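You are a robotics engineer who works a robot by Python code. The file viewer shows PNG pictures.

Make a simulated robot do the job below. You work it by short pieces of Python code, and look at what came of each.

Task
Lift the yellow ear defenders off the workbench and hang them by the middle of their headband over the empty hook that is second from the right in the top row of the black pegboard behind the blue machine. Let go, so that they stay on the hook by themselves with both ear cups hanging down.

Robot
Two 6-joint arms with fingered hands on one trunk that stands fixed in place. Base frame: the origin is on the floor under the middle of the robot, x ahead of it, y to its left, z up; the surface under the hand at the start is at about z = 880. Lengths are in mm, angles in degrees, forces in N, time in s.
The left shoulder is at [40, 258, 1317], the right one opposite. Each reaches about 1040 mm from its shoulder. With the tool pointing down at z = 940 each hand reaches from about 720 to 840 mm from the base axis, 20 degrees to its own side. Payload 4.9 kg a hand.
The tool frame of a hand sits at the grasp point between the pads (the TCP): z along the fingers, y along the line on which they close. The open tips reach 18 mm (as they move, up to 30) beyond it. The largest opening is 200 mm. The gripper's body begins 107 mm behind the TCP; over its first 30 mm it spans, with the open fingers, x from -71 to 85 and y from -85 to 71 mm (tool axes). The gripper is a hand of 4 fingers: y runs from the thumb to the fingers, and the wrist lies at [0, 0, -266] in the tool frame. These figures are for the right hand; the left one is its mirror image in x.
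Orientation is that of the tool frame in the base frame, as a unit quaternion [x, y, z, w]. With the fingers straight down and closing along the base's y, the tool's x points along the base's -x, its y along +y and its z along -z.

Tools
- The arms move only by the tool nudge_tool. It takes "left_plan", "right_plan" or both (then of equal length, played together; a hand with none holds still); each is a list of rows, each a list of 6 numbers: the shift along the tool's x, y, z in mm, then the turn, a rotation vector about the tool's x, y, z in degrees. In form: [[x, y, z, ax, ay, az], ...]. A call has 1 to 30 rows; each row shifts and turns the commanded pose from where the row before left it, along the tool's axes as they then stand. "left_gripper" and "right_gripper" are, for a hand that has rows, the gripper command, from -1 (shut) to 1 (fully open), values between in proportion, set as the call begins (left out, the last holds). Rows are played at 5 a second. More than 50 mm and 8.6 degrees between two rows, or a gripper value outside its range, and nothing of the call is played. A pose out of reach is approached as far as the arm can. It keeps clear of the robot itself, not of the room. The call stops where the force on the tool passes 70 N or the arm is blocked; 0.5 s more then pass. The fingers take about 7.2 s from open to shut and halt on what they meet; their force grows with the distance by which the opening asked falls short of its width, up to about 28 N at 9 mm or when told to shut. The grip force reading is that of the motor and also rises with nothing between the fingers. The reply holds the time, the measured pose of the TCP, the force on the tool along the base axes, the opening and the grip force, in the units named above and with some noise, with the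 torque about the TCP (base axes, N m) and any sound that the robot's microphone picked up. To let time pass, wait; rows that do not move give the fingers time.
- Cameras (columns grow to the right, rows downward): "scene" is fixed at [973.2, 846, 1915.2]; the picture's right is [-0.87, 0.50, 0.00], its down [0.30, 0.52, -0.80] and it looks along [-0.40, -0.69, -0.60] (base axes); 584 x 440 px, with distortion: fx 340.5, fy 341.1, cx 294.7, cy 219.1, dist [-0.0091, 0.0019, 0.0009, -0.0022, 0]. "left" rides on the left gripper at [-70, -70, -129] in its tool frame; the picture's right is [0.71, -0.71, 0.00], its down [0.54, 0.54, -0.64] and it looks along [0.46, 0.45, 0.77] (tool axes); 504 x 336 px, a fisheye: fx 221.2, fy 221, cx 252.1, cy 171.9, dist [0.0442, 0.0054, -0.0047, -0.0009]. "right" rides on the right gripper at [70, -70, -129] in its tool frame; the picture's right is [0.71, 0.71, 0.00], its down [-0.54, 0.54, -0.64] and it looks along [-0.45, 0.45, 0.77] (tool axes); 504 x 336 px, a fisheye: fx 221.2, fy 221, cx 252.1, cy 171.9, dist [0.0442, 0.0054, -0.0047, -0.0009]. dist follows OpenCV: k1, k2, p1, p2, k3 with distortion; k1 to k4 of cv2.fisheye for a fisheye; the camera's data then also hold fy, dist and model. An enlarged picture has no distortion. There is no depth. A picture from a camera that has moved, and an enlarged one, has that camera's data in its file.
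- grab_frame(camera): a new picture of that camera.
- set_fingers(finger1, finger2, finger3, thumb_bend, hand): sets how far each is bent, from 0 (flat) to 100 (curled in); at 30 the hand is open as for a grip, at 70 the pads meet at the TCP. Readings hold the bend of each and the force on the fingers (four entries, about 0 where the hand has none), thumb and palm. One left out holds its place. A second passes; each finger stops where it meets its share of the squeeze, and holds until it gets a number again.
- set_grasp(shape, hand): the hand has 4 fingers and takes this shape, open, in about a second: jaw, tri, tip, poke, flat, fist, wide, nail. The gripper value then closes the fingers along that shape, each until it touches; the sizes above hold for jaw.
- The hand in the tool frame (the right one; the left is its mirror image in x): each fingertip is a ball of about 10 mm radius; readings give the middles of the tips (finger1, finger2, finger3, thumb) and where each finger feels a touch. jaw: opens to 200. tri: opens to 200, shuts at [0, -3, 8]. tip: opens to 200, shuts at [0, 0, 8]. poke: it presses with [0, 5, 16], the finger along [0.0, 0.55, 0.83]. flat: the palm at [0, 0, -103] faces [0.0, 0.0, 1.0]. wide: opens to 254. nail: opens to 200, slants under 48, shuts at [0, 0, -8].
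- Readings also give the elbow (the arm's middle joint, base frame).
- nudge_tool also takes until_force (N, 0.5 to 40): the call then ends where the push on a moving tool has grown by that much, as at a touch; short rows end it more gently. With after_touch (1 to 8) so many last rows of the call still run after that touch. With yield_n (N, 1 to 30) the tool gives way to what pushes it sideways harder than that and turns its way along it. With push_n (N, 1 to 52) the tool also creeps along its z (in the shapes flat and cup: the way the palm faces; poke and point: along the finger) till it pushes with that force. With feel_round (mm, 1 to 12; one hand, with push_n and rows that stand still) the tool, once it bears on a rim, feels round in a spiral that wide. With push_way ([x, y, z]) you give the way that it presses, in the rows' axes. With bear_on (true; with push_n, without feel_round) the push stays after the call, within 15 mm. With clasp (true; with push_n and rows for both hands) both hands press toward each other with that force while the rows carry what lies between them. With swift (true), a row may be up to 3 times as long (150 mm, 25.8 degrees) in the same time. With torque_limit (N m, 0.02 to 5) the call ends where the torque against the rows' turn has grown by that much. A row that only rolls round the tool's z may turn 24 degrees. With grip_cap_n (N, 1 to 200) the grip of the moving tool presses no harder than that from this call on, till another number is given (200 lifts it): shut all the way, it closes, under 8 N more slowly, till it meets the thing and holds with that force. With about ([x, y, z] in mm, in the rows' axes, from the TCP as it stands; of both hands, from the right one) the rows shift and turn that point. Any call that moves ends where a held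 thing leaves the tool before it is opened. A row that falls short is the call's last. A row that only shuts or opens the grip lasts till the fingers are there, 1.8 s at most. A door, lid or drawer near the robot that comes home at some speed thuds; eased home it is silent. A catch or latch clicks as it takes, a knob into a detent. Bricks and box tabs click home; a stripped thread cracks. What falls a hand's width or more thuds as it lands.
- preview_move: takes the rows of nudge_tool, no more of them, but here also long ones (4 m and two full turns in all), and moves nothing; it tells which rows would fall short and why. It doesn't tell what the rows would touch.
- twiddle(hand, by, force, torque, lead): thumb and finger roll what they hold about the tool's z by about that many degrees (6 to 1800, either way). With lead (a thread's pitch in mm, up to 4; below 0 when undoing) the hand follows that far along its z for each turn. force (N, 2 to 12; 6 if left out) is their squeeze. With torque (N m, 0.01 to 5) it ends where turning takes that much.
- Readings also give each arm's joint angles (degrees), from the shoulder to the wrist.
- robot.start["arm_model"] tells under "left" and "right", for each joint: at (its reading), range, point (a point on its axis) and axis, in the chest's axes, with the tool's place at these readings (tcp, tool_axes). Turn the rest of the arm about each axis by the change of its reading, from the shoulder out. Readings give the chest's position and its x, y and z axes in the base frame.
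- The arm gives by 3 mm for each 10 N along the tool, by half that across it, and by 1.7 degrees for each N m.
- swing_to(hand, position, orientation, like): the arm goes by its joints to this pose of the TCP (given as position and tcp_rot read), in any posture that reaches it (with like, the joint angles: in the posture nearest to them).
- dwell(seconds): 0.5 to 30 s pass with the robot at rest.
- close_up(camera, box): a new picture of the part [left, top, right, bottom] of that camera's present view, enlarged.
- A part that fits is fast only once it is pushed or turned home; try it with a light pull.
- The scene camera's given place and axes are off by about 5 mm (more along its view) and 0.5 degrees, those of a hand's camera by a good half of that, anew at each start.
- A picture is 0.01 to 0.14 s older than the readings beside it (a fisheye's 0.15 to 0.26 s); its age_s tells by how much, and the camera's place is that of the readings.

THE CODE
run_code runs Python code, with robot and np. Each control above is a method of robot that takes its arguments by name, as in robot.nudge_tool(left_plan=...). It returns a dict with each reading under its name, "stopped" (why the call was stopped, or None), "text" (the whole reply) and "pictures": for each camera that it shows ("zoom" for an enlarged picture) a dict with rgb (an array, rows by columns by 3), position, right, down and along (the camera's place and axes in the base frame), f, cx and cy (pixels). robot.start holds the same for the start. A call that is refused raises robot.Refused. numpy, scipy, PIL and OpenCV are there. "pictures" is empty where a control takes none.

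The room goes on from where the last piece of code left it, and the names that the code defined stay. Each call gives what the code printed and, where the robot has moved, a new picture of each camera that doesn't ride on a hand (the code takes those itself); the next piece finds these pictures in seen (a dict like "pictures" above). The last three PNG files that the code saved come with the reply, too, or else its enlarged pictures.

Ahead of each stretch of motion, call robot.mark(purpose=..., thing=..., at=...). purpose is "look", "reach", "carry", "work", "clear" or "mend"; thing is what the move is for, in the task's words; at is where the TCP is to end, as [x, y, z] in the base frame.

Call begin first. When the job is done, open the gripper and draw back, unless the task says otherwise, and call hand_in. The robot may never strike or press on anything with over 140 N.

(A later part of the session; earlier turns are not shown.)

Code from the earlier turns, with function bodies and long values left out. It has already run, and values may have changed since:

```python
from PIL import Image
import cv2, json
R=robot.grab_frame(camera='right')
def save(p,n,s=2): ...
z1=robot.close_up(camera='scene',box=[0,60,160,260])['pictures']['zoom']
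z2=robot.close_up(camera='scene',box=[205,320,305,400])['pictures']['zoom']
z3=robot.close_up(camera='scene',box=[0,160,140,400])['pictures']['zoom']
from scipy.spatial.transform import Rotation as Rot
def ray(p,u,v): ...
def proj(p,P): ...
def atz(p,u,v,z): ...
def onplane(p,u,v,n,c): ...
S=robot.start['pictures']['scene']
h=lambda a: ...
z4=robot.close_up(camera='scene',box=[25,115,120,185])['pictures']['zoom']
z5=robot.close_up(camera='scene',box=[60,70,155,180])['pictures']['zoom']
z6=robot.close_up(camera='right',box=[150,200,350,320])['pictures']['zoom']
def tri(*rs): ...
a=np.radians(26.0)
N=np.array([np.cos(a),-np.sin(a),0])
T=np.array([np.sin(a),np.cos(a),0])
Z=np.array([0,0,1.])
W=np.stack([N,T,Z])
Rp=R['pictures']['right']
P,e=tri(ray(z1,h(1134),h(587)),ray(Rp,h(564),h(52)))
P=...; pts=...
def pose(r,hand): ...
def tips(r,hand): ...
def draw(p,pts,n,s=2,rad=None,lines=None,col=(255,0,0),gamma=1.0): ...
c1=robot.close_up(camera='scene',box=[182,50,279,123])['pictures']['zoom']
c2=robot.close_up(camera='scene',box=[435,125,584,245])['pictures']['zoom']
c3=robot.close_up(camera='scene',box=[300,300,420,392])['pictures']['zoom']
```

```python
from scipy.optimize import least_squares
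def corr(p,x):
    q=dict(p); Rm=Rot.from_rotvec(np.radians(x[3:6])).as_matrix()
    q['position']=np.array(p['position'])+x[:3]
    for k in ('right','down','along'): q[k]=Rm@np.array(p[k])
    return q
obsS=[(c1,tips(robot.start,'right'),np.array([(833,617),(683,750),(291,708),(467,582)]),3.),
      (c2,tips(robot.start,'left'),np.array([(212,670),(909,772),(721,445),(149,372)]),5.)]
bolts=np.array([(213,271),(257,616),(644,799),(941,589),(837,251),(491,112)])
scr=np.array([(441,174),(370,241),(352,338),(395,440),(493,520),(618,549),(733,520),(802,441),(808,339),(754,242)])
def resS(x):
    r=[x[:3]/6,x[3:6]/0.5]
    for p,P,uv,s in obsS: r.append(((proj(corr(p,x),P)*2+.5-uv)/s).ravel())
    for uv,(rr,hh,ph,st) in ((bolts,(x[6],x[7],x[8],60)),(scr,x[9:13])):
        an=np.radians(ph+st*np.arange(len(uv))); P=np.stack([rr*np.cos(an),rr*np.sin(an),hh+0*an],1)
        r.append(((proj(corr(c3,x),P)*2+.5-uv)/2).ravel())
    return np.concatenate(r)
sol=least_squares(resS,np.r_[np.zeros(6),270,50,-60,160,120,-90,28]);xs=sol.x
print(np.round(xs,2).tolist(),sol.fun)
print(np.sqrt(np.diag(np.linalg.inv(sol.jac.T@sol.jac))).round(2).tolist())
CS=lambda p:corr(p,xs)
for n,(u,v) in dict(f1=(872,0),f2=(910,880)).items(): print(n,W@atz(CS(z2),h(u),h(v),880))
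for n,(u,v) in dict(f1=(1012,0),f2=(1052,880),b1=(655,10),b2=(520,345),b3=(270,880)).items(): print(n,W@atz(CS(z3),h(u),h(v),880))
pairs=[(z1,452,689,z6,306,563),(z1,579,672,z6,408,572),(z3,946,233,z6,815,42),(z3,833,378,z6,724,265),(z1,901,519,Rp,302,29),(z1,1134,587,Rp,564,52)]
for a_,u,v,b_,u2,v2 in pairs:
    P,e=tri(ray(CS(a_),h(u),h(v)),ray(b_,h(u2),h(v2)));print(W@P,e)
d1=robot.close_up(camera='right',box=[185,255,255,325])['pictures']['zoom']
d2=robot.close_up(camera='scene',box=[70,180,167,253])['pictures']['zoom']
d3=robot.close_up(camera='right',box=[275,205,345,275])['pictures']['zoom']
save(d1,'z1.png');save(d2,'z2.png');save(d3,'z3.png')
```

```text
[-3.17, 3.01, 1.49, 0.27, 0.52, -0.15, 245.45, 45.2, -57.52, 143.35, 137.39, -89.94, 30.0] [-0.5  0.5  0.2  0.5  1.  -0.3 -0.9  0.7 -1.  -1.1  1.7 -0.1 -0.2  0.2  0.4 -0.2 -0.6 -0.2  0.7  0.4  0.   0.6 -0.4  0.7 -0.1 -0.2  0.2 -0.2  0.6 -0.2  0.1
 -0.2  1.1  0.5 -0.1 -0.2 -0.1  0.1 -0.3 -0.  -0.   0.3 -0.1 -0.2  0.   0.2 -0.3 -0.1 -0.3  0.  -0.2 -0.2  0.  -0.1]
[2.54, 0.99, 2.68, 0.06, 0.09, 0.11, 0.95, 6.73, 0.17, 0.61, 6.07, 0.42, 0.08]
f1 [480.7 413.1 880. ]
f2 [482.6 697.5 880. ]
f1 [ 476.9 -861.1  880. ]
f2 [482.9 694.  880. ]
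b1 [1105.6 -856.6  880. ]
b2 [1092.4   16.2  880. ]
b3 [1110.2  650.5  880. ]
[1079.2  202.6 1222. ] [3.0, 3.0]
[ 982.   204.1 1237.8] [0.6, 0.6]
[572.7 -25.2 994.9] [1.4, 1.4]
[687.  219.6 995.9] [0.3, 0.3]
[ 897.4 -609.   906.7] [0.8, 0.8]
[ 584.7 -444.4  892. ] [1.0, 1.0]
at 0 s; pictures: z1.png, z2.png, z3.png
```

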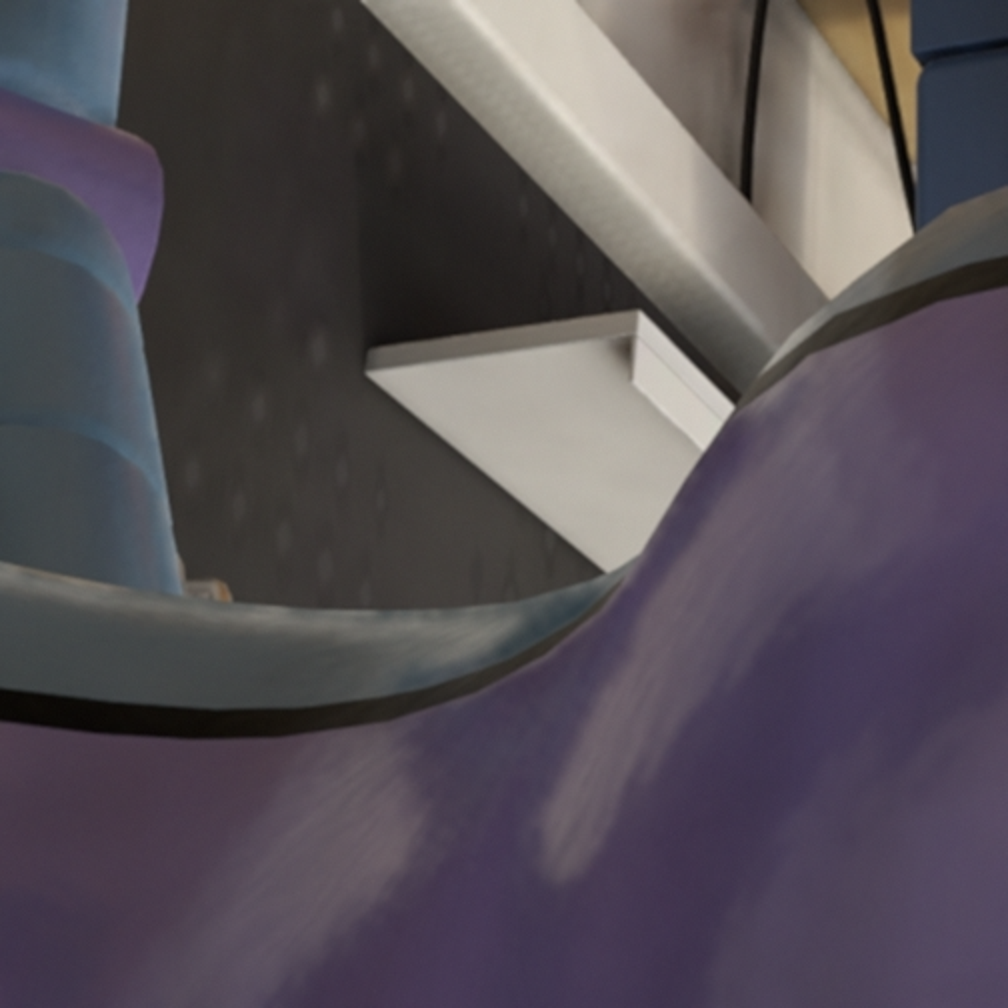

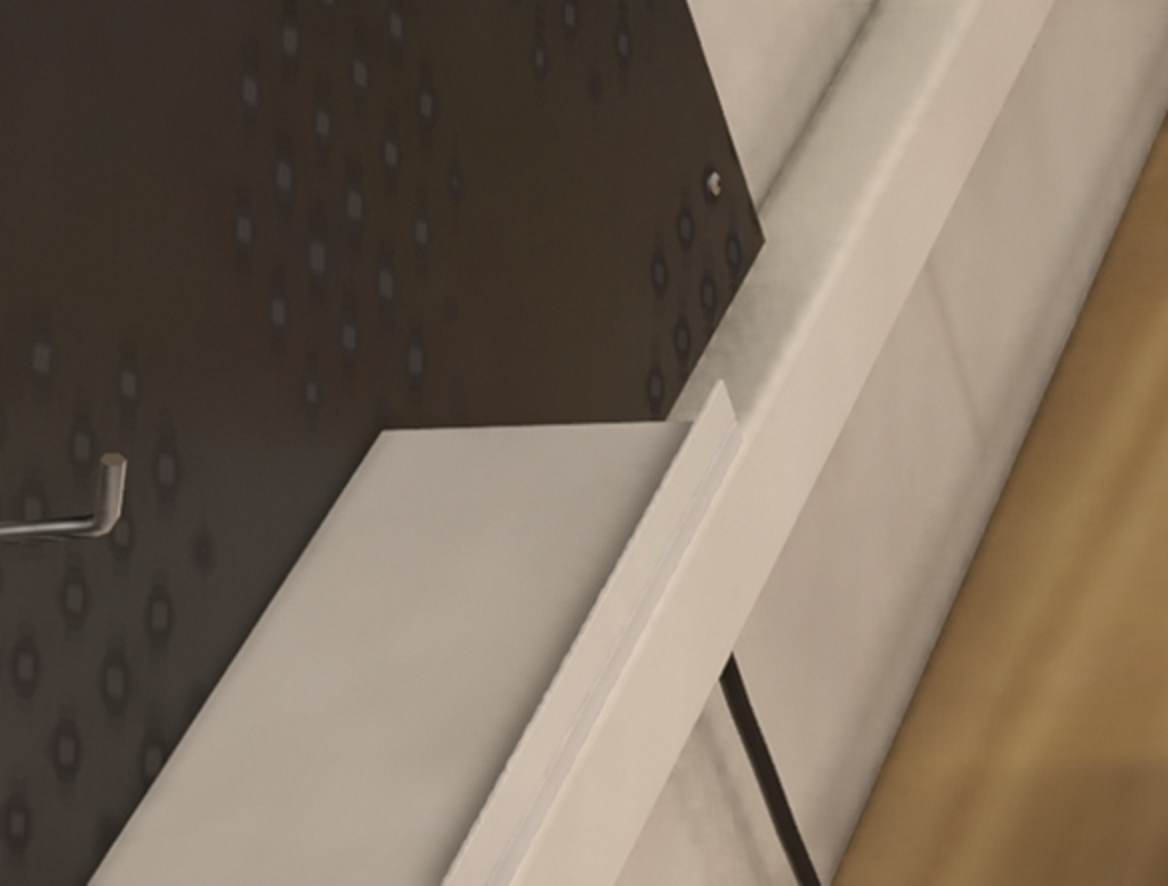

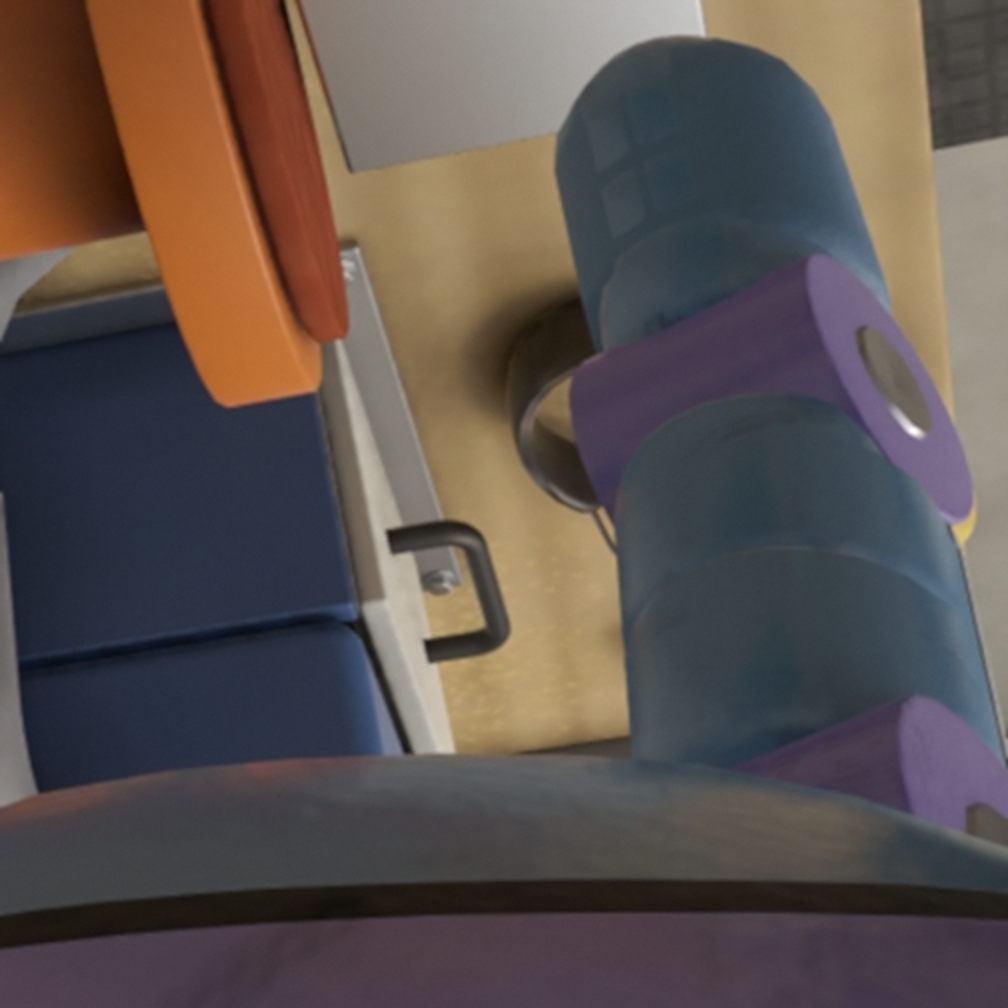

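```python
a=np.radians(26.22)
N=np.array([np.cos(a),-np.sin(a),0]); T=np.array([np.sin(a),np.cos(a),0]); W=np.stack([N,T,Z])
def T2(a_,u,v,b_,u2,v2,n=''):
    P,e=tri(ray(CS(a_),h(u),h(v)),ray(b_,h(u2),h(v2)));print(n,W@P,e);return P
T2(d2,382,431,d1,365,373,'shelf root');T2(d2,721,379,d1,632,383,'shelf lip')
T2(z2,190,59,d3,358,248,'plate corner');T2(z2,46,866,d3,438,583,'bolt');T2(z2,66,161,d3,390,541,'handle1');T2(z2,22,448,d3,427,650,'handle2')
T2(z3,771,549,d3,385,600,'drawer top')
for c in (1065,1072,1080):
    print(c)
    P=onplane(CS(z4),h(288),h(339),N,c);print('root',P,W@P)
    t=(W@P)[1]
    for n,(u,v) in dict(b1=(315,342),b2=(358,424),b3=(730,397),tip=(737,318)).items():
        P=onplane(CS(z4),h(u),h(v),T,t);print(n,P,W@P,np.linalg.norm(P-[40,-258,1317]))
    for n,(u,v) in dict(corner=(411,67),cornerb=(592,620),top=(0,325),h1=(408,207),h2=(217,363),dbl=(485,428),low=(254,704)).items():
        P=onplane(CS(z1),h(u),h(v),N,c);print(n,W@P)
    print(np.array([W@onplane(CS(z4),h(u),h(v),N,c) for u,v in pts])[:,1:].T)
e1=robot.close_up(camera='scene',box=[222,328,286,392])['pictures']['zoom']
draw(e1,None,'z1.png',s=3,gamma=0.6)
print(e1['f'],e1['rgb'].shape)
```

```text
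shelf root [1078.   209.5 1225.5] [0.2, 0.2]
shelf lip [ 980.8  209.6 1240. ] [0.1, 0.1]
plate corner [699.1 425.5 882. ] [1.1, 1.1]
bolt [709.5 683.1 885.4] [1.5, 1.5]
handle1 [716.2 514.4 957.3] [1.5, 1.5]
handle2 [716.2 604.7 957. ] [1.6, 1.6]
drawer top [ 717.3  455.6 1013.3] [0.2, 0.2]
1065
root [1100.4 -176.2 1547.1] [1065.   328.1 1547.1]
b1 [1095.8 -174.  1546.3] [1059.9  328.1 1546.3] 1083.6462267559612
b2 [1094.6 -173.4 1527.7] [1058.6  328.1 1527.7] 1078.7803468081117
b3 [1024.8 -139.  1532.1] [ 980.7  328.1 1532.1] 1014.9994631149145
tip [1018.  -135.7 1549.9] [ 973.2  328.1 1549.9] 1012.7358376962753
corner [1065.   -18.2 1625.2]
cornerb [1065.   -18.  1139.2]
top [1065.   465.1 1626.7]
h1 [1065.    54.4 1546.5]
h2 [1065.   327.9 1546.6]
dbl [1065.    53.9 1370. ]
low [1065.   428.2 1373.9]
[[ 350.8  376.5  402.8  324.4  350.4  376.6  402.8  429.1  324.4  350.4  376.9  402.9  350.6]
 [1523.3 1523.6 1523.6 1497.5 1497.6 1497.6 1497.5 1497.2 1471.4 1471.2 1471.4 1471.4 1445.7]]
1072
root [1102.  -188.8 1542.5] [1072.   317.5 1542.5]
b1 [1097.3 -186.5 1541.8] [1066.8  317.5 1541.8] 1083.2973939133433
b2 [1096.1 -186.  1522.9] [1065.5  317.5 1522.9] 1078.4431800988373
b3 [1025.4 -151.1 1527.4] [ 986.7  317.5 1527.4] 1013.3103016232009
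tip [1018.6 -147.8 1545.4] [ 979.   317.5 1545.4] 1010.8881711855275
corner [1072.   -33.  1621.6]
cornerb [1072.   -32.9 1129.6]
top [1072.   456.1 1623.2]
h1 [1072.    40.5 1541.9]
h2 [1072.   317.3 1542.1]
dbl [1072.    40.  1363.3]
low [1072.   418.9 1367.3]
[[ 340.4  366.5  393.1  313.8  340.1  366.7  393.2  419.7  313.8  340.1  366.9  393.2  340.3]
 [1518.5 1518.7 1518.8 1492.3 1492.5 1492.4 1492.4 1492.1 1466.  1465.7 1466.  1465.9 1439.9]]
1080
root [1103.8 -203.2 1537.4] [1080.   305.4 1537.4]
b1 [1099.1 -200.9 1536.6] [1074.7  305.4 1536.6] 1083.103200815843
b2 [1097.9 -200.3 1517.4] [1073.4  305.4 1517.4] 1078.265421196536
b3 [1026.2 -165.  1522. ] [ 993.5  305.4 1522. ] 1011.5822249686404
tip [1019.2 -161.6 1540.2] [ 985.7  305.4 1540.2] 1008.9750112333135
corner [1080.   -50.  1617.5]
cornerb [1080.   -49.8 1118.7]
top [1080.   446.  1619.1]
h1 [1080.    24.5 1536.7]
h2 [1080.   305.2 1536.9]
dbl [1080.    24.  1355.6]
low [1080.   408.2 1359.6]
[[ 328.7  355.1  382.1  301.6  328.3  355.2  382.1  409.   301.7  328.3  355.5  382.2  328.5]
 [1512.9 1513.2 1513.2 1486.4 1486.6 1486.5 1486.5 1486.2 1459.7 1459.5 1459.7 1459.7 1433.3]]
2354.8 (443, 584, 3)
at 0 s; pictures: z1.png
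```

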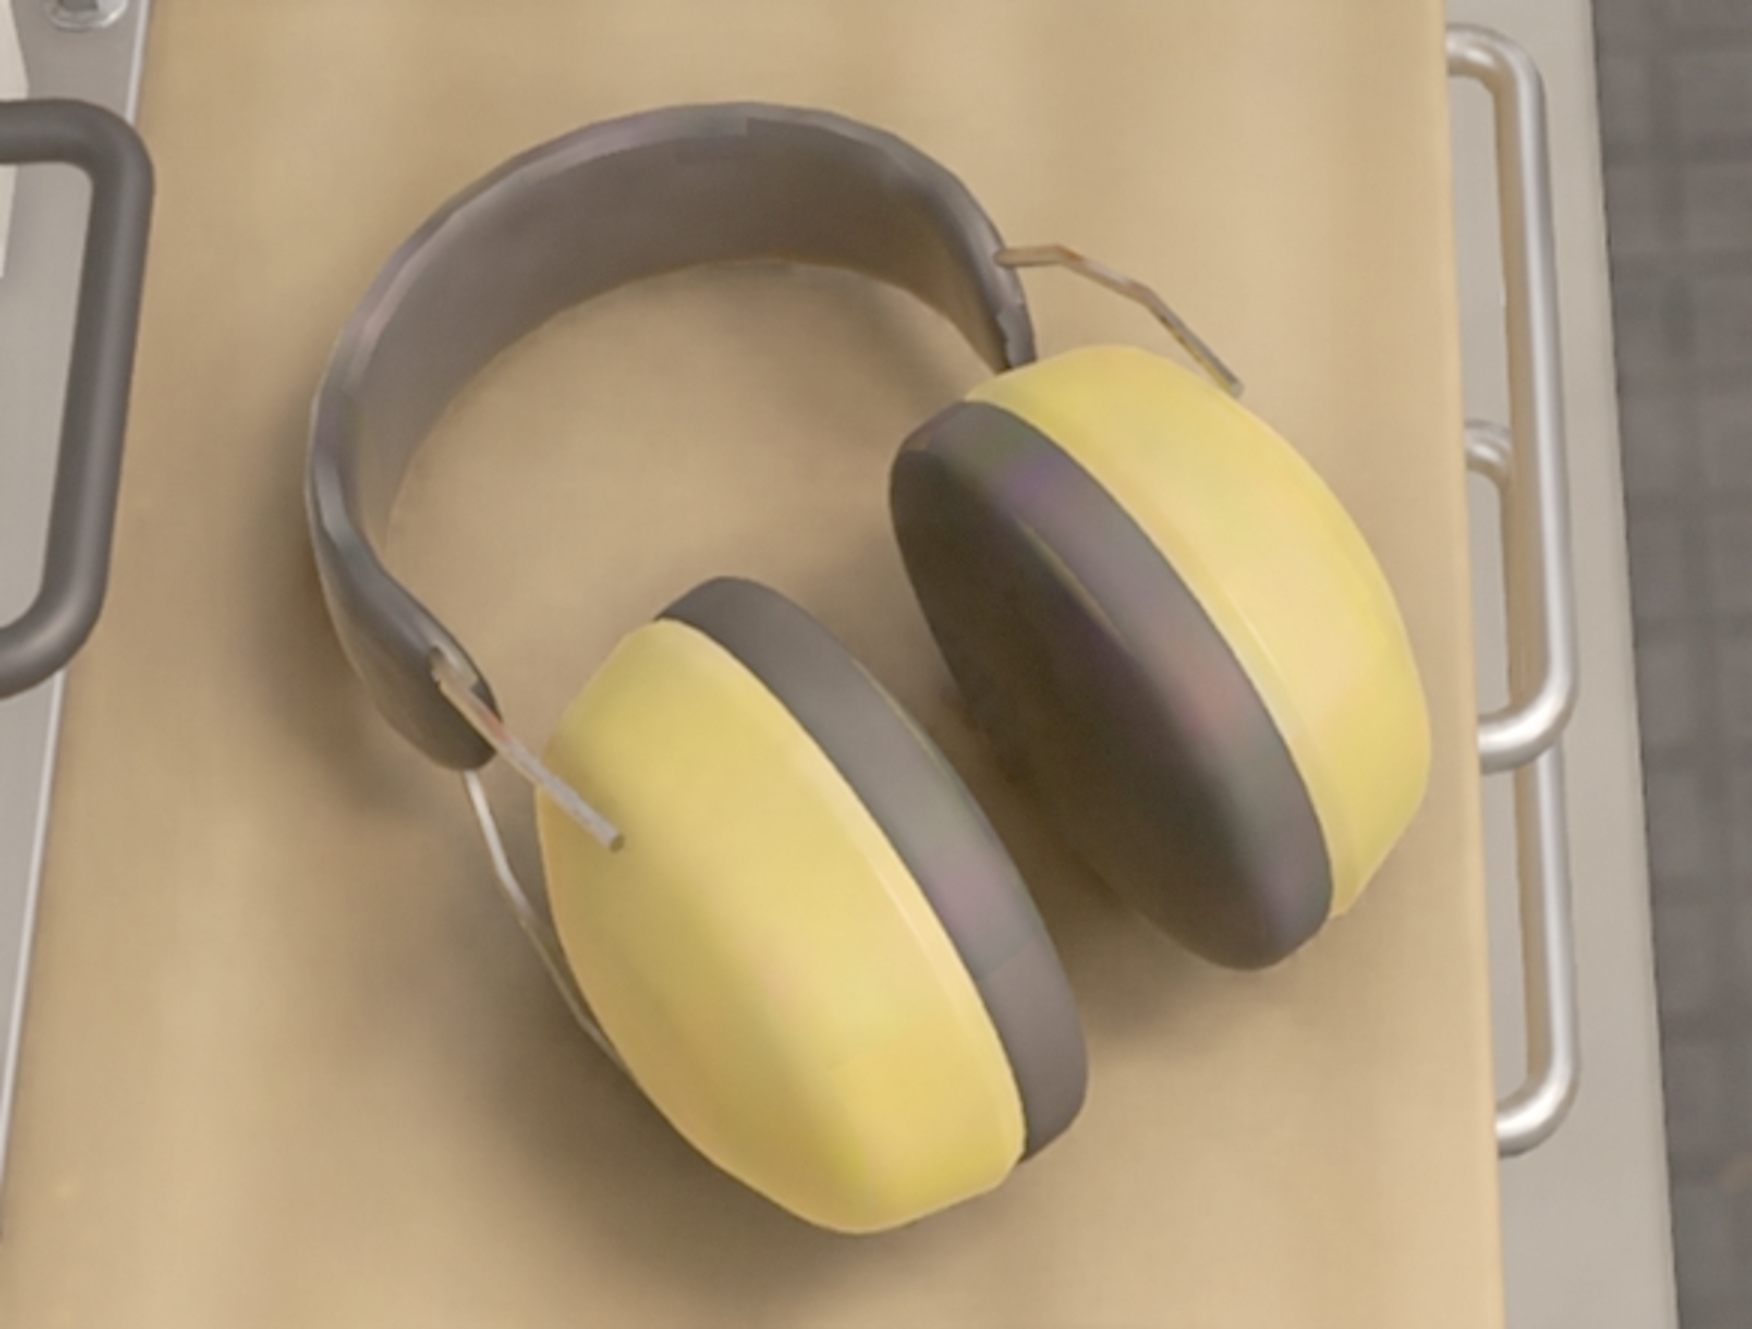

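```python
from scipy.spatial import ConvexHull
E1=CS(e1)
def polyd(pts,poly,closed=True):
    A=poly; B=np.roll(poly,-1,0)
    if not closed: A=A[:-1];B=B[:-1]
    d=B-A; w=pts[:,None]-A[None]; t=np.clip((w*d).sum(2)/((d*d).sum(1)+1e-9),0,1)
    v=w-t[...,None]*d; dist=np.linalg.norm(v,axis=2); i=dist.argmin(1); k=np.arange(len(pts))
    return dist[k,i]*np.sign(d[i,0]*v[k,i,1]-d[i,1]*v[k,i,0])
names='x y z yaw pitch a b g t1 t2 kc k1 k2 toe ex bu ba bb bw be'.split()
def frame(m):
    # columns: s (to near cup), u (to band), f (up)
    Rm=Rot.from_euler('ZX',[m['yaw'],m['pitch']],degrees=True).as_matrix()
    return np.array([m['x'],m['y'],m['z']]),Rm
def ring(m,side,s,k,n=72):
    t=np.linspace(0,2*np.pi,n,endpoint=False); e=2/m['ex']
    u=k*m['a']*np.sign(np.cos(t))*np.abs(np.cos(t))**e; f=k*m['b']*np.sign(np.sin(t))*np.abs(np.sin(t))**e
    c,sn=np.cos(np.radians(m['toe'])),np.sin(np.radians(m['toe']))
    return np.stack([side*(m['g']+s*c+u*sn),u*c-s*sn,f],1)
def cush(m,side): return [ring(m,side,s,k*m['kc']) for s,k in ((0,.88),(1.5,.96),(5,1),(m['t1']-2,1),(m['t1'],.98))]
def shell(m,side): return [ring(m,side,m['t1']+s*m['t2'],k) for s,k in ((0,1),(.15,1),(.7,m['k1']),(.9,(m['k1']*.6+m['k2']*.4)),(1,m['k2']))]
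def band(m,f,off=0,n=41):
    t=np.radians(np.linspace(-m['be'],m['be'],n))
    return np.stack([(m['ba']+off)*np.sin(t),m['bu']+(m['bb']+off)*np.cos(t),f+0*t],1)
C=dict(Lrim=[(655,622),(690,628),(740,665),(800,737),(870,830),(930,910),(985,1000),(1015,1080),(1025,1140)],
Lc=[(690,590),(722,577),(760,584),(810,615),(865,672),(930,745),(990,825),(1040,925),(1075,1015),(1087,1075),(1075,1120),(1045,1148)],
Ls=[(600,675),(550,745),(537,810),(550,920),(600,1040),(670,1120),(740,1180),(810,1222),(865,1232),(930,1215),(1000,1182)],
Rc=[(968,400),(1010,412),(1070,460),(1140,545),(1210,640),(1280,755),(1320,840),(1333,905),(910,435),(890,490),(905,580),(950,690),(1100,875),(1180,938),(1245,968),(1300,945)],
Rs=[(1030,365),(1110,345),(1170,355),(1240,398),(1310,465),(1370,560),(1410,660),(1430,740),(1415,810),(1345,910)],
Bt=[(440,660),(380,585),(332,500),(328,420),(368,320),(450,215),(570,143),(700,113),(820,121),(920,168),(985,240),(1012,310)],
Bb=[(390,520),(430,420),(520,340),(620,285),(740,260),(850,270),(940,310),(1000,365)])
C={k:np.array(v,float) for k,v in C.items()}
def px(p,m,P,s=3):
    o,Rm=frame(m); return (proj(p,o+P@Rm.T)+.5)*s-.5
def hull(q): return q[ConvexHull(q).vertices]
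def resM(x):
    m=dict(zip(names,x)); o,Rm=frame(m)
    r=[polyd(C['Lrim'],px(E1,m,ring(m,-1,m['t1'],1))),
       polyd(C['Lc'],hull(px(E1,m,np.vstack(cush(m,-1))))),polyd(C['Ls'],hull(px(E1,m,np.vstack(shell(m,-1))))),
       polyd(C['Rc'],hull(px(E1,m,np.vstack(cush(m,1))))),polyd(C['Rs'],hull(px(E1,m,np.vstack(shell(m,1))))),
       polyd(C['Bt'],px(E1,m,band(m,m['bw'])),False)*.5,polyd(C['Bb'],px(E1,m,band(m,-m['bw'],-2)),False)*.5,
       polyd(np.array([(520,420),(530,470),(560,498),(595,508),(545,385),(580,365)],float),px(d3,m,band(m,m['bw']),2),False)*.5]
    low=(o+np.vstack(shell(m,1))@Rm.T)[:,2].min()
    r.append([(low-880)*3,(m['be']-115)*1,(m['ex']-2)*10])
    return np.concatenate(r)
x0=[745,290,918,180,0,50,38,12,16,32,.97,.85,.5,0,2,65,60,55,18,115]
sol=least_squares(resM,x0,diff_step=None,x_scale='jac');M=dict(zip(names,sol.x))
print({k:round(v,2) for k,v in M.items()},np.abs(sol.fun).max(),sol.fun.std())
def model_lines(m): return cush(m,1)[::2]+cush(m,-1)[::2]+shell(m,1)[::2]+shell(m,-1)[::2]+[band(m,m['bw']),band(m,-m['bw'])]
o,Rm=frame(M)
draw(E1,None,'z1.png',s=2,lines=[o+l@Rm.T for l in model_lines(M)],gamma=.6)
draw(d3,None,'z2.png',s=2,lines=[o+l@Rm.T for l in model_lines(M)],gamma=.6)
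print(W@o,Rm.round(2).tolist(),(o+band(M,-M['bw'])@Rm.T)[20])
```

```text
{'x': np.float64(765.78), 'y': np.float64(300.33), 'z': np.float64(918.01), 'yaw': np.float64(190.4), 'pitch': np.float64(-9.73), 'a': np.float64(48.6), 'b': np.float64(38.44), 'g': np.float64(13.89), 't1': np.float64(14.2), 't2': np.float64(36.19), 'kc': np.float64(1.0), 'k1': np.float64(0.85), 'k2': np.float64(0.07), 'toe': np.float64(0.28), 'ex': np.float64(2.25), 'bu': np.float64(80.38), 'ba': np.float64(53.73), 'bb': np.float64(56.86), 'bw': np.float64(15.64), 'be': np.float64(116.33)} 8.370967681898016 3.3401782349612428
[554.3 607.8 918. ] [[-0.98, 0.18, 0.03], [-0.18, -0.97, -0.17], [0.0, -0.17, 0.99]] [789.7 169.9 879.4]
at 0 s; pictures: z1.png, z2.png
```

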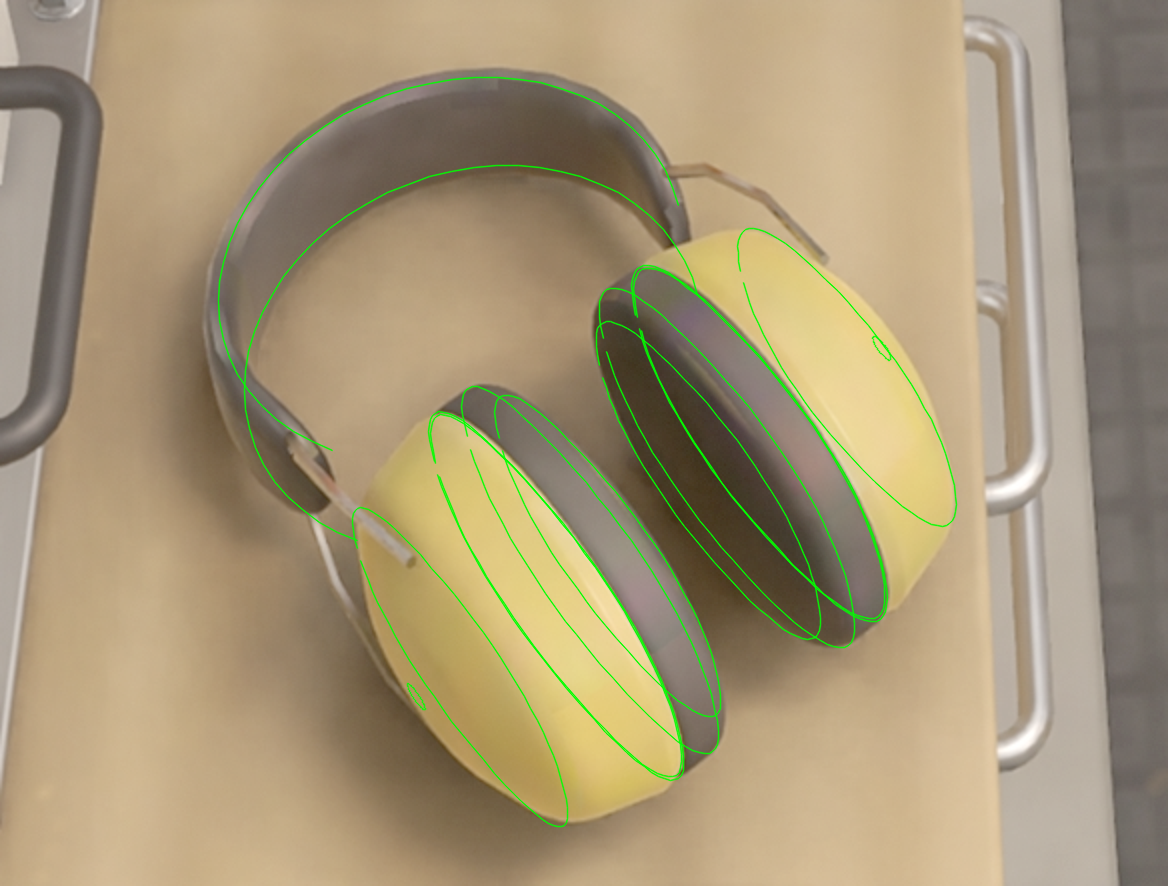

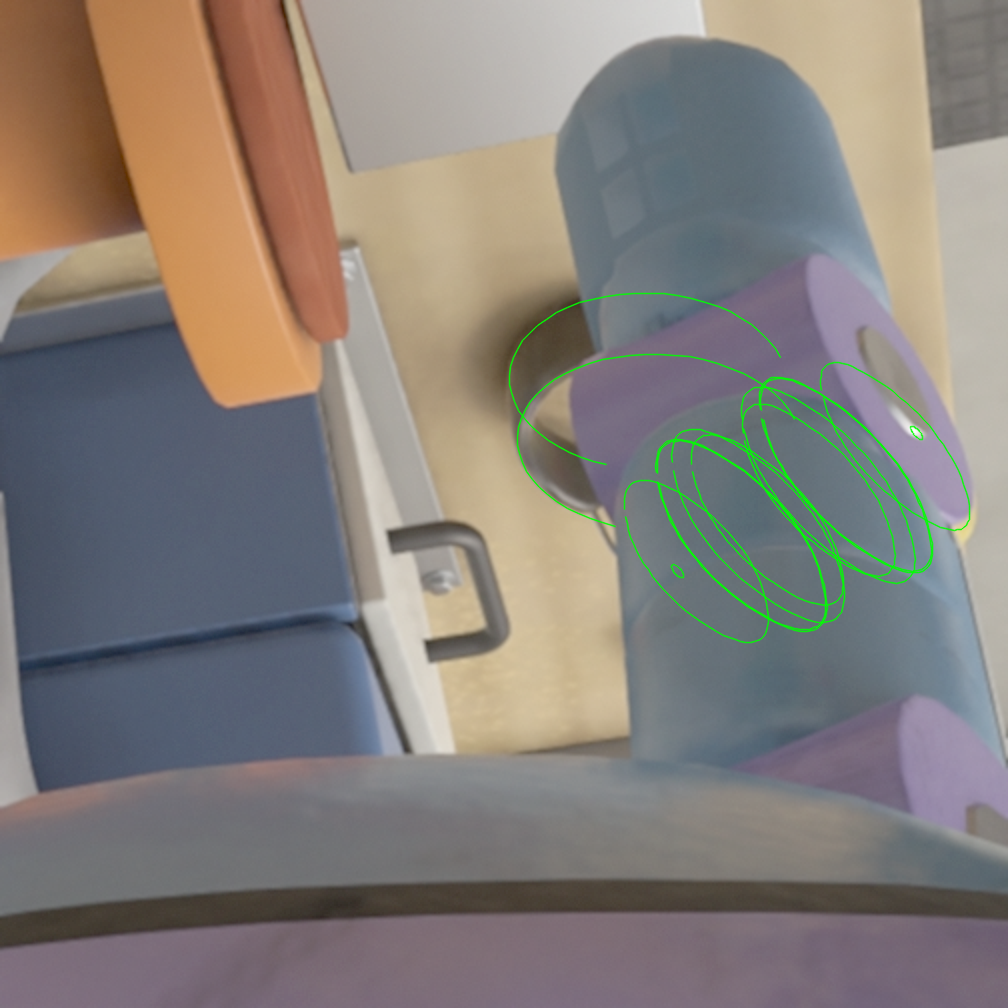

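```python
AM=robot.start['arm_model']; CH=np.array([0,0,1317.])
def fk(q,hand='right',full=False):
    m=AM[hand]; Rm=np.eye(3); t=np.zeros(3); P=[];A=[]
    for i in range(7):
        ax=np.array(m['axis'][i]); pt=np.array(m['point'][i])
        P.append(Rm@pt+t+CH);A.append(Rm@ax)
        if i==2: continue
        Ri=Rot.from_rotvec(ax/np.linalg.norm(ax)*np.radians(q[i]-m['at'][i])).as_matrix()
        t=t+Rm@(pt-Ri@pt); Rm=Rm@Ri
    p=Rm@np.array(m['tcp'])+t+CH; Rt=Rm@np.array(m['tool_axes']).T
    return (p,Rt,np.array(P),np.array(A)) if full else (p,Rt)
IDX=[0,1,3,4,5,6]
def ik(p,Rt,q0,hand='right',it=60,clip=True):
    q=np.array(q0,float); rg=np.array(AM[hand]['range'])
    for k in range(it):
        pc,Rc,P,A=fk(q,hand,True)
        e=np.r_[p-pc,300*Rot.from_matrix(Rt@Rc.T).as_rotvec()]
        if np.linalg.norm(e)<0.05: break
        J=np.vstack([np.cross(A[IDX],pc-P[IDX]).T,300*A[IDX].T])
        dq=np.degrees(J.T@np.linalg.solve(J@J.T+9*np.eye(6),e)); dq*=min(1,20/np.abs(dq).max())
        q[IDX]+=dq
        if clip:q=np.clip(q,rg[:,0],rg[:,1])
    return q,np.linalg.norm(e)
q0=np.array(robot.start['right_joint angles'])
for e in (2,10,15,20,30,40): 
    q=q0.copy();q[3]=e;P=fk(q,full=True)[2];print(e,np.linalg.norm(P[5]-P[1]))
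# finger geometry
pl,Rl=pose(robot.start,'left');pr,Rr=pose(robot.start,'right')
def intool(p,u,v,pp,Rt,ax,val):
    n=Rt[:,ax];return Rt.T@(onplane(CS(p),h(u),h(v),n,pp@n+val)-pp)
print([intool(c2,u,v,pl,Rl,0,x) for u,v,x in ((941,520,-14),(924,689,-13),(909,772,0),(908,250,0))])
print([intool(c2,u,v,pl,Rl,1,x) for u,v,x in ((389,448,14),(296,600,13),(212,670,0),(520,203,0))])
print([intool(c1,u,v,pr,Rr,1,x) for u,v,x in ((790,460,14),(828,559,13),(833,617,0))])
print([intool(c1,u,v,pr,Rr,1,x) for u,v,x in ((320,530,14),(299,643,13),(291,708,0),(387,365,0))])
# machine
for n,(u,v,nn) in dict(topfrontL=(672,655,728),topfrontR=(722,424,728),seam=(712,770,728)).items(): print(n,W@onplane(CS(z3),h(u),h(v),N,nn))
```

```text
2 772.0463263006702
10 773.8034109743287
15 772.9888997297969
20 770.7044495960115
30 761.7459788737427
40 746.9963941050236
[array([-14. ,  94.7, -59.6]), array([-13. , 108.2, -20.6]), array([  0. , 110.6,   7.2]), array([   0. ,   58.3, -107.1])]
[array([-97.3,  14. , -60.4]), array([-109.8,   13. ,  -21. ]), array([-110.9,    0. ,    7.8]), array([ -54.9,    0. , -106.9])]
[array([ 90.6,  14. , -57.9]), array([104. ,  13. , -18.6]), array([110. ,  -0. ,   8.3])]
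[array([-94.6,  14. , -57.8]), array([-107.9,   13. ,  -18.8]), array([-110.7,   -0. ,    8.6]), array([ -57.6,   -0. , -107.3])]
topfrontL [ 728.   681.  1188.1]
topfrontR [ 728.   475.4 1192. ]
seam [ 728.   675.7 1038. ]
at 0 s; pictures: none, as the robot has not moved
```

```python
O0,RO0=frame(M)
def symtri(l,r):
    o1,d1_=ray(E1,(l[0]+.5)/3-.5,(l[1]+.5)/3-.5);o2,d2_=ray(E1,(r[0]+.5)/3-.5,(r[1]+.5)/3-.5)
    F=np.array([-1,1,1]);return tri((F*(RO0.T@(o1-O0)),F*(RO0.T@d1_)),(RO0.T@(o2-O0),RO0.T@d2_))
print('wire end',symtri((617,843),(1237,385)),'wire start',symtri((440,652),(1000,258)))
def grasp(ths,thu,roll,c=(27,0,6)):
    ths,thu=np.radians([ths,thu])
    z=-np.array([np.sin(ths)*np.cos(thu),np.sin(thu),np.cos(ths)*np.cos(thu)])
    x=np.array([-np.cos(ths),0,np.sin(ths)]); y=np.cross(z,x)
    return np.array(c)-18*z,np.stack([x,y,z],1)@Rot.from_euler('z',roll,degrees=True).as_matrix()
RH=np.stack([-T,Z,-N],1)
def interp(a,b,n):
    rv=Rot.from_matrix(a[1].T@b[1]).as_rotvec()
    return [(a[0]+(b[0]-a[0])*t,a[1]@Rot.from_rotvec(rv*t).as_matrix()) for t in np.arange(1,n+1)/n]
def follow(path,q):
    Q=[];E=[]
    for p,Rt in path:
        q,e=ik(p,Rt,q,clip=False);Q.append(q);E.append(e)
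    return np.array(Q),np.array(E)
for ths,thu in ((25,8),(28,5),(32,0),(24,12)):
    gp,gR=grasp(ths,thu,0)
    H=lambda o,Rm:(o+Rm@gp,Rm@gR)
    keys=[(pr,Rr),H(O0+[0,0,90],RO0),H(O0,RO0),H(O0+[0,0,120],RO0),H(W.T@[880,308,1425],RH),H(W.T@[1022,308,1425],RH),H(W.T@[1022,308,1390],RH),H(W.T@[880,308,1390],RH)]
    q=q0;print(ths,thu)
    for A_,B_ in zip(keys[:-1],keys[1:]):
        Q,E=follow(interp(A_,B_,20),q);q=Q[-1]
        print(B_[0],q,E.max().round(1),'min|j6|',np.abs(Q[:,5]).min().round(),'elbow',fk(q,full=True)[2][3])
```

```text
wire end (array([56.3,  3.2, 34.3]), [0.3, 0.3]) wire start (array([52.3, 65.8, 14.9]), [0.0, 0.0])
25 8
[ 732.9  288.  1029.4] [-70.9 219.6   0.   37.9  11.5  44.2 275.2] 0.0 min|j6| 42.0 elbow [ 322.6  -20.5 1380.3]
[732.9 288.  939.4] [-85.3 217.7   0.   29.    0.6  40.3 280.6] 0.0 min|j6| 40.0 elbow [ 337.1  -30.1 1308.4]
[ 732.9  288.  1059.4] [-67.3 219.8   0.   38.9  13.3  46.7 273.9] 0.0 min|j6| 40.0 elbow [ 317.   -19.1 1397.5]
[ 890.4 -133.7 1427.5] [ -31.4  196.8    0.    83.4 -158.3   20.2  344.9] 0.0 min|j6| 11.0 elbow [ 254.3 -150.5 1604.8]
[1017.8 -196.4 1427.5] [ -53.9  185.8    0.    47.2 -119.5    7.   300.3] 0.0 min|j6| 7.0 elbow [ 359.2 -220.5 1509.5]
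[1017.8 -196.4 1392.5] [ -55.1  185.9    0.    50.  -143.5   10.2  322.9] 0.0 min|j6| 7.0 elbow [ 363.3 -219.7 1502.3]
[ 890.4 -133.7 1392.5] [ -33.7  197.3    0.    85.3 -162.1   24.6  346.9] 0.0 min|j6| 11.0 elbow [ 264.9 -147.5 1595.5]
28 5
[ 731.9  288.8 1029.3] [-68.7 221.7   0.   40.8   8.3  40.3 281.6] 0.0 min|j6| 37.0 elbow [ 311.4   -9.7 1387.6]
[731.9 288.8 939.3] [-83.  219.7   0.   32.8  -4.4  36.1 288.8] 0.0 min|j6| 36.0 elbow [ 329.1  -19.9 1319.3]
[ 731.9  288.8 1059.3] [-65.  222.1   0.   41.8  10.6  42.8 279.7] 0.0 min|j6| 36.0 elbow [ 305.    -8.2 1404.4]
[ 890.3 -134.6 1426.6] [ -32.   195.3    0.    85.4 -173.1   26.   354.3] 0.0 min|j6| 9.0 elbow [ 258.4 -159.9 1605.1]
[1017.7 -197.4 1426.6] [ -53.7  184.6    0.    49.7 -171.1    9.9  349.1] 0.0 min|j6| 10.0 elbow [ 359.3 -228.2 1510.7]
[1017.7 -197.4 1391.6] [ -55.2  184.7    0.    52.1 -175.1   14.4  350.9] 0.0 min|j6| 10.0 elbow [ 364.3 -227.6 1502.1]
[ 890.3 -134.6 1391.6] [ -34.4  195.7    0.    87.  -174.5   30.6  353.8] 0.0 min|j6| 16.0 elbow [ 269.9 -157.4 1595.1]
32 0
[ 730.5  290.2 1029. ] [-67.5 224.7   0.   42.1  -2.2  38.1 294.2] 0.0 min|j6| 32.0 elbow [ 297.8    4.2 1388.4]
[730.5 290.2 939. ] [-82.4 222.3   0.   34.  -18.3  34.9 303.8] 0.0 min|j6| 35.0 elbow [ 318.    -7.  1320.8]
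[ 730.5  290.2 1059. ] [-63.6 225.1   0.   43.1   1.4  40.4 291.3] 0.0 min|j6| 35.0 elbow [ 290.7    6.  1405. ]
[ 890.3 -135.9 1425. ] [ -33.6  193.     0.    87.3 -186.5   36.3  359.1] 0.0 min|j6| 10.0 elbow [ 268.3 -174.2 1601.9]
[1017.7 -198.6 1425. ] [ -54.6  182.9    0.    51.9 -196.7   19.6  368. ] 0.0 min|j6| 20.0 elbow [ 362.8 -239.2 1506.2]
[1017.7 -198.6 1390. ] [ -56.4  183.     0.    53.6 -195.5   23.7  364.6] 0.0 min|j6| 20.0 elbow [ 368.7 -238.9 1495.7]
[ 890.3 -135.9 1390. ] [ -36.2  193.3    0.    88.5 -186.9   40.8  357.1] 0.0 min|j6| 25.0 elbow [ 281.1 -172.5 1590.7]
24 12
[ 733.5  286.9 1029.1] [-70.7 218.1   0.   39.5  19.9  43.5 267.4] 0.0 min|j6| 43.0 elbow [ 327.9  -27.8 1383.2]
[733.5 286.9 939.1] [-84.7 216.3   0.   30.8  10.4  39.1 272. ] 0.0 min|j6| 39.0 elbow [ 342.7  -37.4 1311.9]
[ 733.5  286.9 1059.1] [-67.1 218.4   0.   40.6  21.2  45.9 266.6] 0.0 min|j6| 39.0 elbow [ 322.2  -26.3 1400.6]
[ 890.6 -133.4 1428.7] [ -31.   196.8    0.    81.1 -142.4   13.3  332.8] 0.0 min|j6| 9.0 elbow [ 251.9 -150.3 1606.5]
[1018.  -196.1 1428.7] [-54.5 186.    0.   43.2 -55.8   9.  236. ] 0.0 min|j6| 8.0 elbow [ 361.1 -218.9 1505.9]
[1018.  -196.1 1393.7] [-55.4 186.2   0.   46.7 -89.1   7.4 270.3] 0.0 min|j6| 7.0 elbow [ 363.9 -217.9 1501. ]
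[ 890.6 -133.4 1393.7] [ -33.   197.3    0.    83.2 -151.1   17.4  340. ] 0.0 min|j6| 8.0 elbow [ 261.4 -147.  1598. ]
at 0 s; pictures: none, as the robot has not moved
```

```python
for l,r in (((447,680),(1055,252)),((505,750),(1140,292)),((520,765),(1140,292))): print(symtri(l,r))
qL0=np.array(robot.start['left_joint angles'])
rng=np.random.default_rng(0)
def allik(p,Rt,hand='left',n=30):
    rg=np.array(AM[hand]['range']);out=[]
    for k in range(n):
        q,e=ik(p,Rt,rng.uniform(rg[:,0],rg[:,1]),hand,it=50,clip=False)
        q=(q+180)%360-180
        if e<0.5 and (q>=rg[:,0]-.01).all() and (q<=rg[:,1]+.01).all() and not any(np.abs(q-o_).max()<3 for o_ in out): out.append(q)
    return out
def graspL(tilt,roll,f0=4):
    t=np.radians(tilt); z=np.array([0,np.sin(t),-np.cos(t)]); y=np.array([0,np.cos(t),np.sin(t)]); x=np.cross(y,z)
    return -(18+f0)*z,np.stack([x,y,z],1)@Rot.from_euler('z',roll,degrees=True).as_matrix()
BT=np.array([0,134,0.])
def hangpose(n,t,z,pitch):
    Rm=RH@Rot.from_euler('x',-pitch,degrees=True).as_matrix()
    return W.T@np.array([n,t,z])-Rm@BT,Rm
SL=np.array([40,258,1317.])
for pitch in (14,16,18,20,22):
  for tilt in (pitch,pitch+4,pitch+8):
    gp,gR=graspL(tilt,0);o,Rm=hangpose(1015,308,1530,pitch);w=o+Rm@gp-266*(Rm@gR)[:,2]
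    print(pitch,tilt,np.linalg.norm(w-SL).round(1),end=' | ')
  print()
for roll in (25,65,115,155,-155,-115,-65,-25):
    gp,gR=graspL(22,roll);H=lambda o,Rm:(o+Rm@gp,Rm@gR)
    print(roll,'pick',allik(*H(O0,RO0),n=16),'hang',allik(*H(*hangpose(1015,308,1530,20)),n=16))
```

```text
(array([56.2, 54.4, 22.3]), [0.1, 0.1])
(array([58.3, 32.4, 29.2]), [0.2, 0.2])
(array([57.8, 30.4, 29.4]), [1.7, 1.7])
14 14 779.4 | 14 18 778.2 | 14 22 778.9 | 
16 16 775.0 | 16 20 773.8 | 16 24 774.5 | 
18 18 770.7 | 18 22 769.5 | 18 26 770.1 | 
20 20 766.5 | 20 24 765.2 | 20 28 765.8 | 
22 22 762.4 | 22 26 761.0 | 22 30 761.6 | 
25 pick [array([  55.7,    8.9,    0. ,   47.8,   63.7, -128.5,  -61.8]), array([ 55.7,   8.8,   0. ,  47.8, 151.6, 128.5,  26.1])] hang [array([ 81.7, -22.3,   0. ,  26.1,  19.4, -19.8, -36.8])]
65 pick [array([  55.7,    8.9,    0. ,   47.8,   63.7, -128.5, -101.8]), array([ 55.7,   8.8,   0. ,  47.8, 151.6, 128.5, -13.9])] hang [array([ 81.7, -22.3,   0. ,  26.1,  19.4, -19.8, -76.8])]
115 pick [array([  55.7,    8.9,    0. ,   47.8,   63.7, -128.5, -151.8]), array([ 55.7,   8.8,   0. ,  47.8, 151.6, 128.5, -63.9])] hang [array([  81.7,  -22.3,    0. ,   26.1,   19.4,  -19.8, -126.8])]
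155 pick [array([  55.7,    8.8,    0. ,   47.8,  151.6,  128.5, -103.9]), array([  55.7,    8.9,    0. ,   47.8,   63.7, -128.5,  168.2])] hang [array([  81.7,  -22.3,    0. ,   26.1,   19.4,  -19.8, -166.8])]
-155 pick [array([  55.7,    8.9,    0. ,   47.8,   63.7, -128.5,  118.2]), array([  55.7,    8.8,    0. ,   47.8,  151.6,  128.5, -153.9])] hang [array([ 81.7, -22.3,   0. ,  26.1,  19.4, -19.8, 143.2])]
-115 pick [array([  55.7,    8.9,    0. ,   47.8,   63.7, -128.5,   78.2]), array([ 55.7,   8.8,   0. ,  47.8, 151.6, 128.5, 166.1])] hang [array([ 81.7, -22.3,   0. ,  26.1,  19.4, -19.8, 103.2])]
-65 pick [array([  55.7,    8.9,    0. ,   47.8,   63.7, -128.5,   28.2]), array([ 55.7,   8.8,   0. ,  47.8, 151.6, 128.5, 116.1])] hang [array([ 81.7, -22.3,   0. ,  26.1,  19.4, -19.8,  53.2])]
-25 pick [array([  55.7,    8.9,    0. ,   47.8,   63.7, -128.5,  -11.8]), array([ 55.7,   8.8,   0. ,  47.8, 151.6, 128.5,  76.1])] hang [array([ 81.7, -22.3,   0. ,  26.1,  19.4, -19.8,  13.2])]
at 0 s; pictures: none, as the robot has not moved
```

```python
def rows_from(start,path):
    rows=[];p,Rt=start
    for p2,R2 in path:
        rows.append([float(v) for v in np.r_[Rt.T@(p2-p),Rot.from_matrix(Rt.T@R2).as_rotvec(degrees=True)]]);p,Rt=p2,R2
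    return rows
gp,gR=graspL(22,65,5);H=lambda o,Rm:(o+Rm@gp,Rm@gR)
for pitch in (24,20,17,15):
    tg=H(*hangpose(1015,308,1530,pitch))
    r=robot.preview_move(left_plan=rows_from((pl,Rl),[tg]));print(pitch,r['text'])
qp=np.array([55.7,8.9,0,47.8,63.7,-128.5,-101.8])
G=H(O0,RO0);print(G[0],W@G[0])
for w in ([400,620,1180],[400,620,1120],[420,620,1100],[500,615,1060],[554,615,1030]):
    q,e=ik(W.T@w,G[1],qp,'left');print(w,q,e,fk(q,'left',True)[2][[3,5]])
```

```text
24 left hand would fall short: row 1 (row 1: joint 2 at its end (1 is at the shoulder); short by 917.0 mm and 170.0 degrees; another posture of the arm reaches the last pose)
left fingertips at the last pose, as now bent (base frame): [[961.0, -181.0, 1308.0], [942.0, -231.0, 1454.0], [1008.0, -101.0, 1507.0], [1027.0, -51.0, 1361.0]]
20 left hand would fall short: row 1 (row 1: joint 2 at its end (1 is at the shoulder); short by 925.0 mm and 170.0 degrees; another posture of the arm reaches the last pose)
left fingertips at the last pose, as now bent (base frame): [[975.0, -188.0, 1304.0], [947.0, -234.0, 1450.0], [1010.0, -102.0, 1503.0], [1038.0, -56.0, 1357.0]]
17 left hand would fall short: row 1 (row 1: joint 2 at its end (1 is at the shoulder); short by 931.0 mm and 170.0 degrees; another posture of the arm reaches the last pose)
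left fingertips at the last pose, as now bent (base frame): [[985.0, -194.0, 1301.0], [951.0, -236.0, 1446.0], [1011.0, -103.0, 1499.0], [1046.0, -60.0, 1354.0]]
15 left hand would fall short: row 1 (row 1: joint 2 at its end (1 is at the shoulder); short by 936.0 mm and 170.0 degrees; no clear posture reaches the last pose from here)
left fingertips at the last pose, as now bent (base frame): [[993.0, -197.0, 1299.0], [953.0, -237.0, 1445.0], [1012.0, -103.0, 1497.0], [1051.0, -63.0, 1352.0]]
[764.9 305.1 940.5] [551.4 611.7 940.5]
[400, 620, 1180] [  38.8   26.9    0.   124.8  139.2 -164.   172. ] 878.7900655283294 [[ 274.   427.1 1078.2]
 [ 431.4  336.5 1433.8]]
[400, 620, 1120] [  35.8   22.7    0.   116.9  127.7 -164.   172. ] 808.185584528 [[ 268.   402.3 1057. ]
 [ 486.   343.9 1386.3]]
[420, 620, 1100] [  37.3   16.9    0.   111.2  118.5 -164.   172. ] 772.9788819722836 [[ 282.7  366.3 1052.9]
 [ 520.9  333.4 1371.5]]
[500, 615, 1060] [  46.3    6.4    0.    89.7   76.  -161.   172. ] 599.1137354035396 [[ 330.8  299.8 1084.6]
 [ 630.6  303.7 1348.2]]
[554, 615, 1030] [  61.7    9.2    0.    50.    74.2 -143.3  -89.8] 0.0004886198940450818 [[ 379.9  317.7 1171.2]
 [ 758.5  362.5 1289.6]]
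at 0 s; pictures: scene
```

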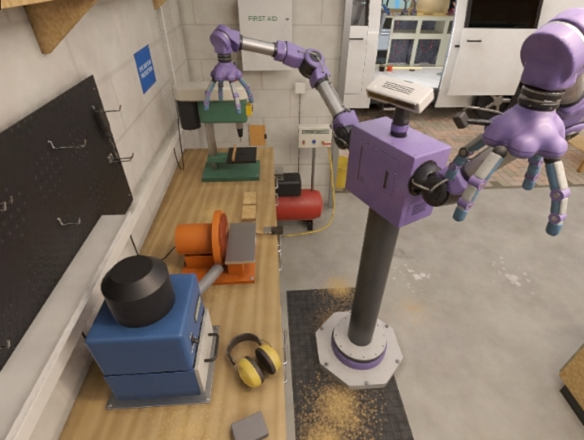

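```python
def swingdev(qa,qb,n=30,show=False):
    P=[fk(qa+(qb-qa)*t,'left',True) for t in np.linspace(0,1,n)]
    X=np.array([p[0] for p in P]);d=X[-1]-X[0];t=np.clip((X-X[0])@d/(d@d),0,1)
    if show:
        for p in P[::3]+[P[-1]]: print('tcp',p[0],'W',W@p[0],'z',p[1][:,2],'elbow',p[2][3],'wrist',p[2][5])
    return np.linalg.norm(X-X[0]-t[:,None]*d,axis=1).max().round(),(min(X[0,2],X[-1,2])-X[:,2].min()).round(),(X@N).max().round()
for pos in ([700,380,1100],[680,450,1150],[650,550,1200],[600,650,1250],[550,700,1300]):
  for tl in (20,45,70):
    Rt=Rot.from_euler('y',-tl,degrees=True).as_matrix()@G[1]
    for q in allik(np.array(pos,float),Rt,n=14): print(pos,tl,q,swingdev(qL0,q))
```

```text
[700, 380, 1100] 20 [  42.4   26.2    0.    90.5   94.8 -142.2  -84. ] (np.float64(396.0), np.float64(0.0), np.float64(460.0))
[700, 380, 1100] 20 [ 42.4  26.2   0.   90.5 163.5 142.3 -15.3] (np.float64(376.0), np.float64(11.0), np.float64(460.0))
[700, 380, 1100] 45 [  21.9   39.8    0.   108.6   75.6  -92.1 -107.4] (np.float64(277.0), np.float64(0.0), np.float64(460.0))
[700, 380, 1100] 45 [  21.9   39.8    0.   108.6 -159.3   92.1   17.7] (np.float64(247.0), np.float64(25.0), np.float64(460.0))
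[700, 380, 1100] 45 [-31.8 140.2   0.  108.6 -41.9  -4.1  40.5] (np.float64(121.0), np.float64(0.0), np.float64(460.0))
[700, 380, 1100] 45 [ -31.8  140.1    0.   108.6  136.4    4.  -141.8] (np.float64(291.0), np.float64(0.0), np.float64(538.0))
[700, 380, 1100] 70 [-39.1 130.8   0.  115.  -30.6 -43.5  31.9] (np.float64(138.0), np.float64(0.0), np.float64(467.0))
[700, 380, 1100] 70 [   2.2   49.2    0.   115.    52.1  -41.9 -118.3] (np.float64(155.0), np.float64(0.0), np.float64(460.0))
[700, 380, 1100] 70 [   2.2   49.2    0.   115.1 -149.6   42.    40. ] (np.float64(281.0), np.float64(45.0), np.float64(460.0))
[680, 450, 1150] 20 [  46.    36.2    0.    88.1  107.5 -146.2  -82. ] (np.float64(396.0), np.float64(0.0), np.float64(411.0))
[680, 450, 1150] 20 [-30.5 143.8   0.   88.1 -28.4  47.4   7. ] (np.float64(45.0), np.float64(0.0), np.float64(411.0))
[680, 450, 1150] 45 [-18.4 121.4   0.  106.8 -68.3  17.5  41.2] (np.float64(131.0), np.float64(0.0), np.float64(411.0))
[680, 450, 1150] 45 [  20.8   58.6    0.   106.7   89.5  -83.4 -109.4] (np.float64(276.0), np.float64(0.0), np.float64(412.0))
[680, 450, 1150] 45 [ -18.4  121.4    0.   106.7  120.5  -17.5 -130. ] (np.float64(269.0), np.float64(0.0), np.float64(480.0))
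[680, 450, 1150] 45 [  20.8   58.6    0.   106.8 -138.6   83.4   22.6] (np.float64(203.0), np.float64(10.0), np.float64(411.0))
[650, 550, 1200] 20 [  50.7   47.6    0.    80.6  118.  -148.5  -86.3] (np.float64(410.0), np.float64(0.0), np.float64(340.0))
[650, 550, 1200] 20 [-23.5 132.4   0.   80.6 -43.7  63.    0.6] (np.float64(34.0), np.float64(0.0), np.float64(340.0))
[600, 650, 1250] 20 [  56.7   57.     0.    71.   128.9 -156.5  -88.9] (np.float64(439.0), np.float64(0.0), np.float64(251.0))
[600, 650, 1250] 20 [-15.5 123.    0.   71.  -58.1  80.6 -10.1] (np.float64(21.0), np.float64(0.0), np.float64(251.0))
[550, 700, 1300] 20 [ -6.9 118.6   0.   65.7 -69.9  94.6 -17.5] (np.float64(16.0), np.float64(0.0), np.float64(184.0))
at 0 s; pictures: none, as the robot has not moved
```

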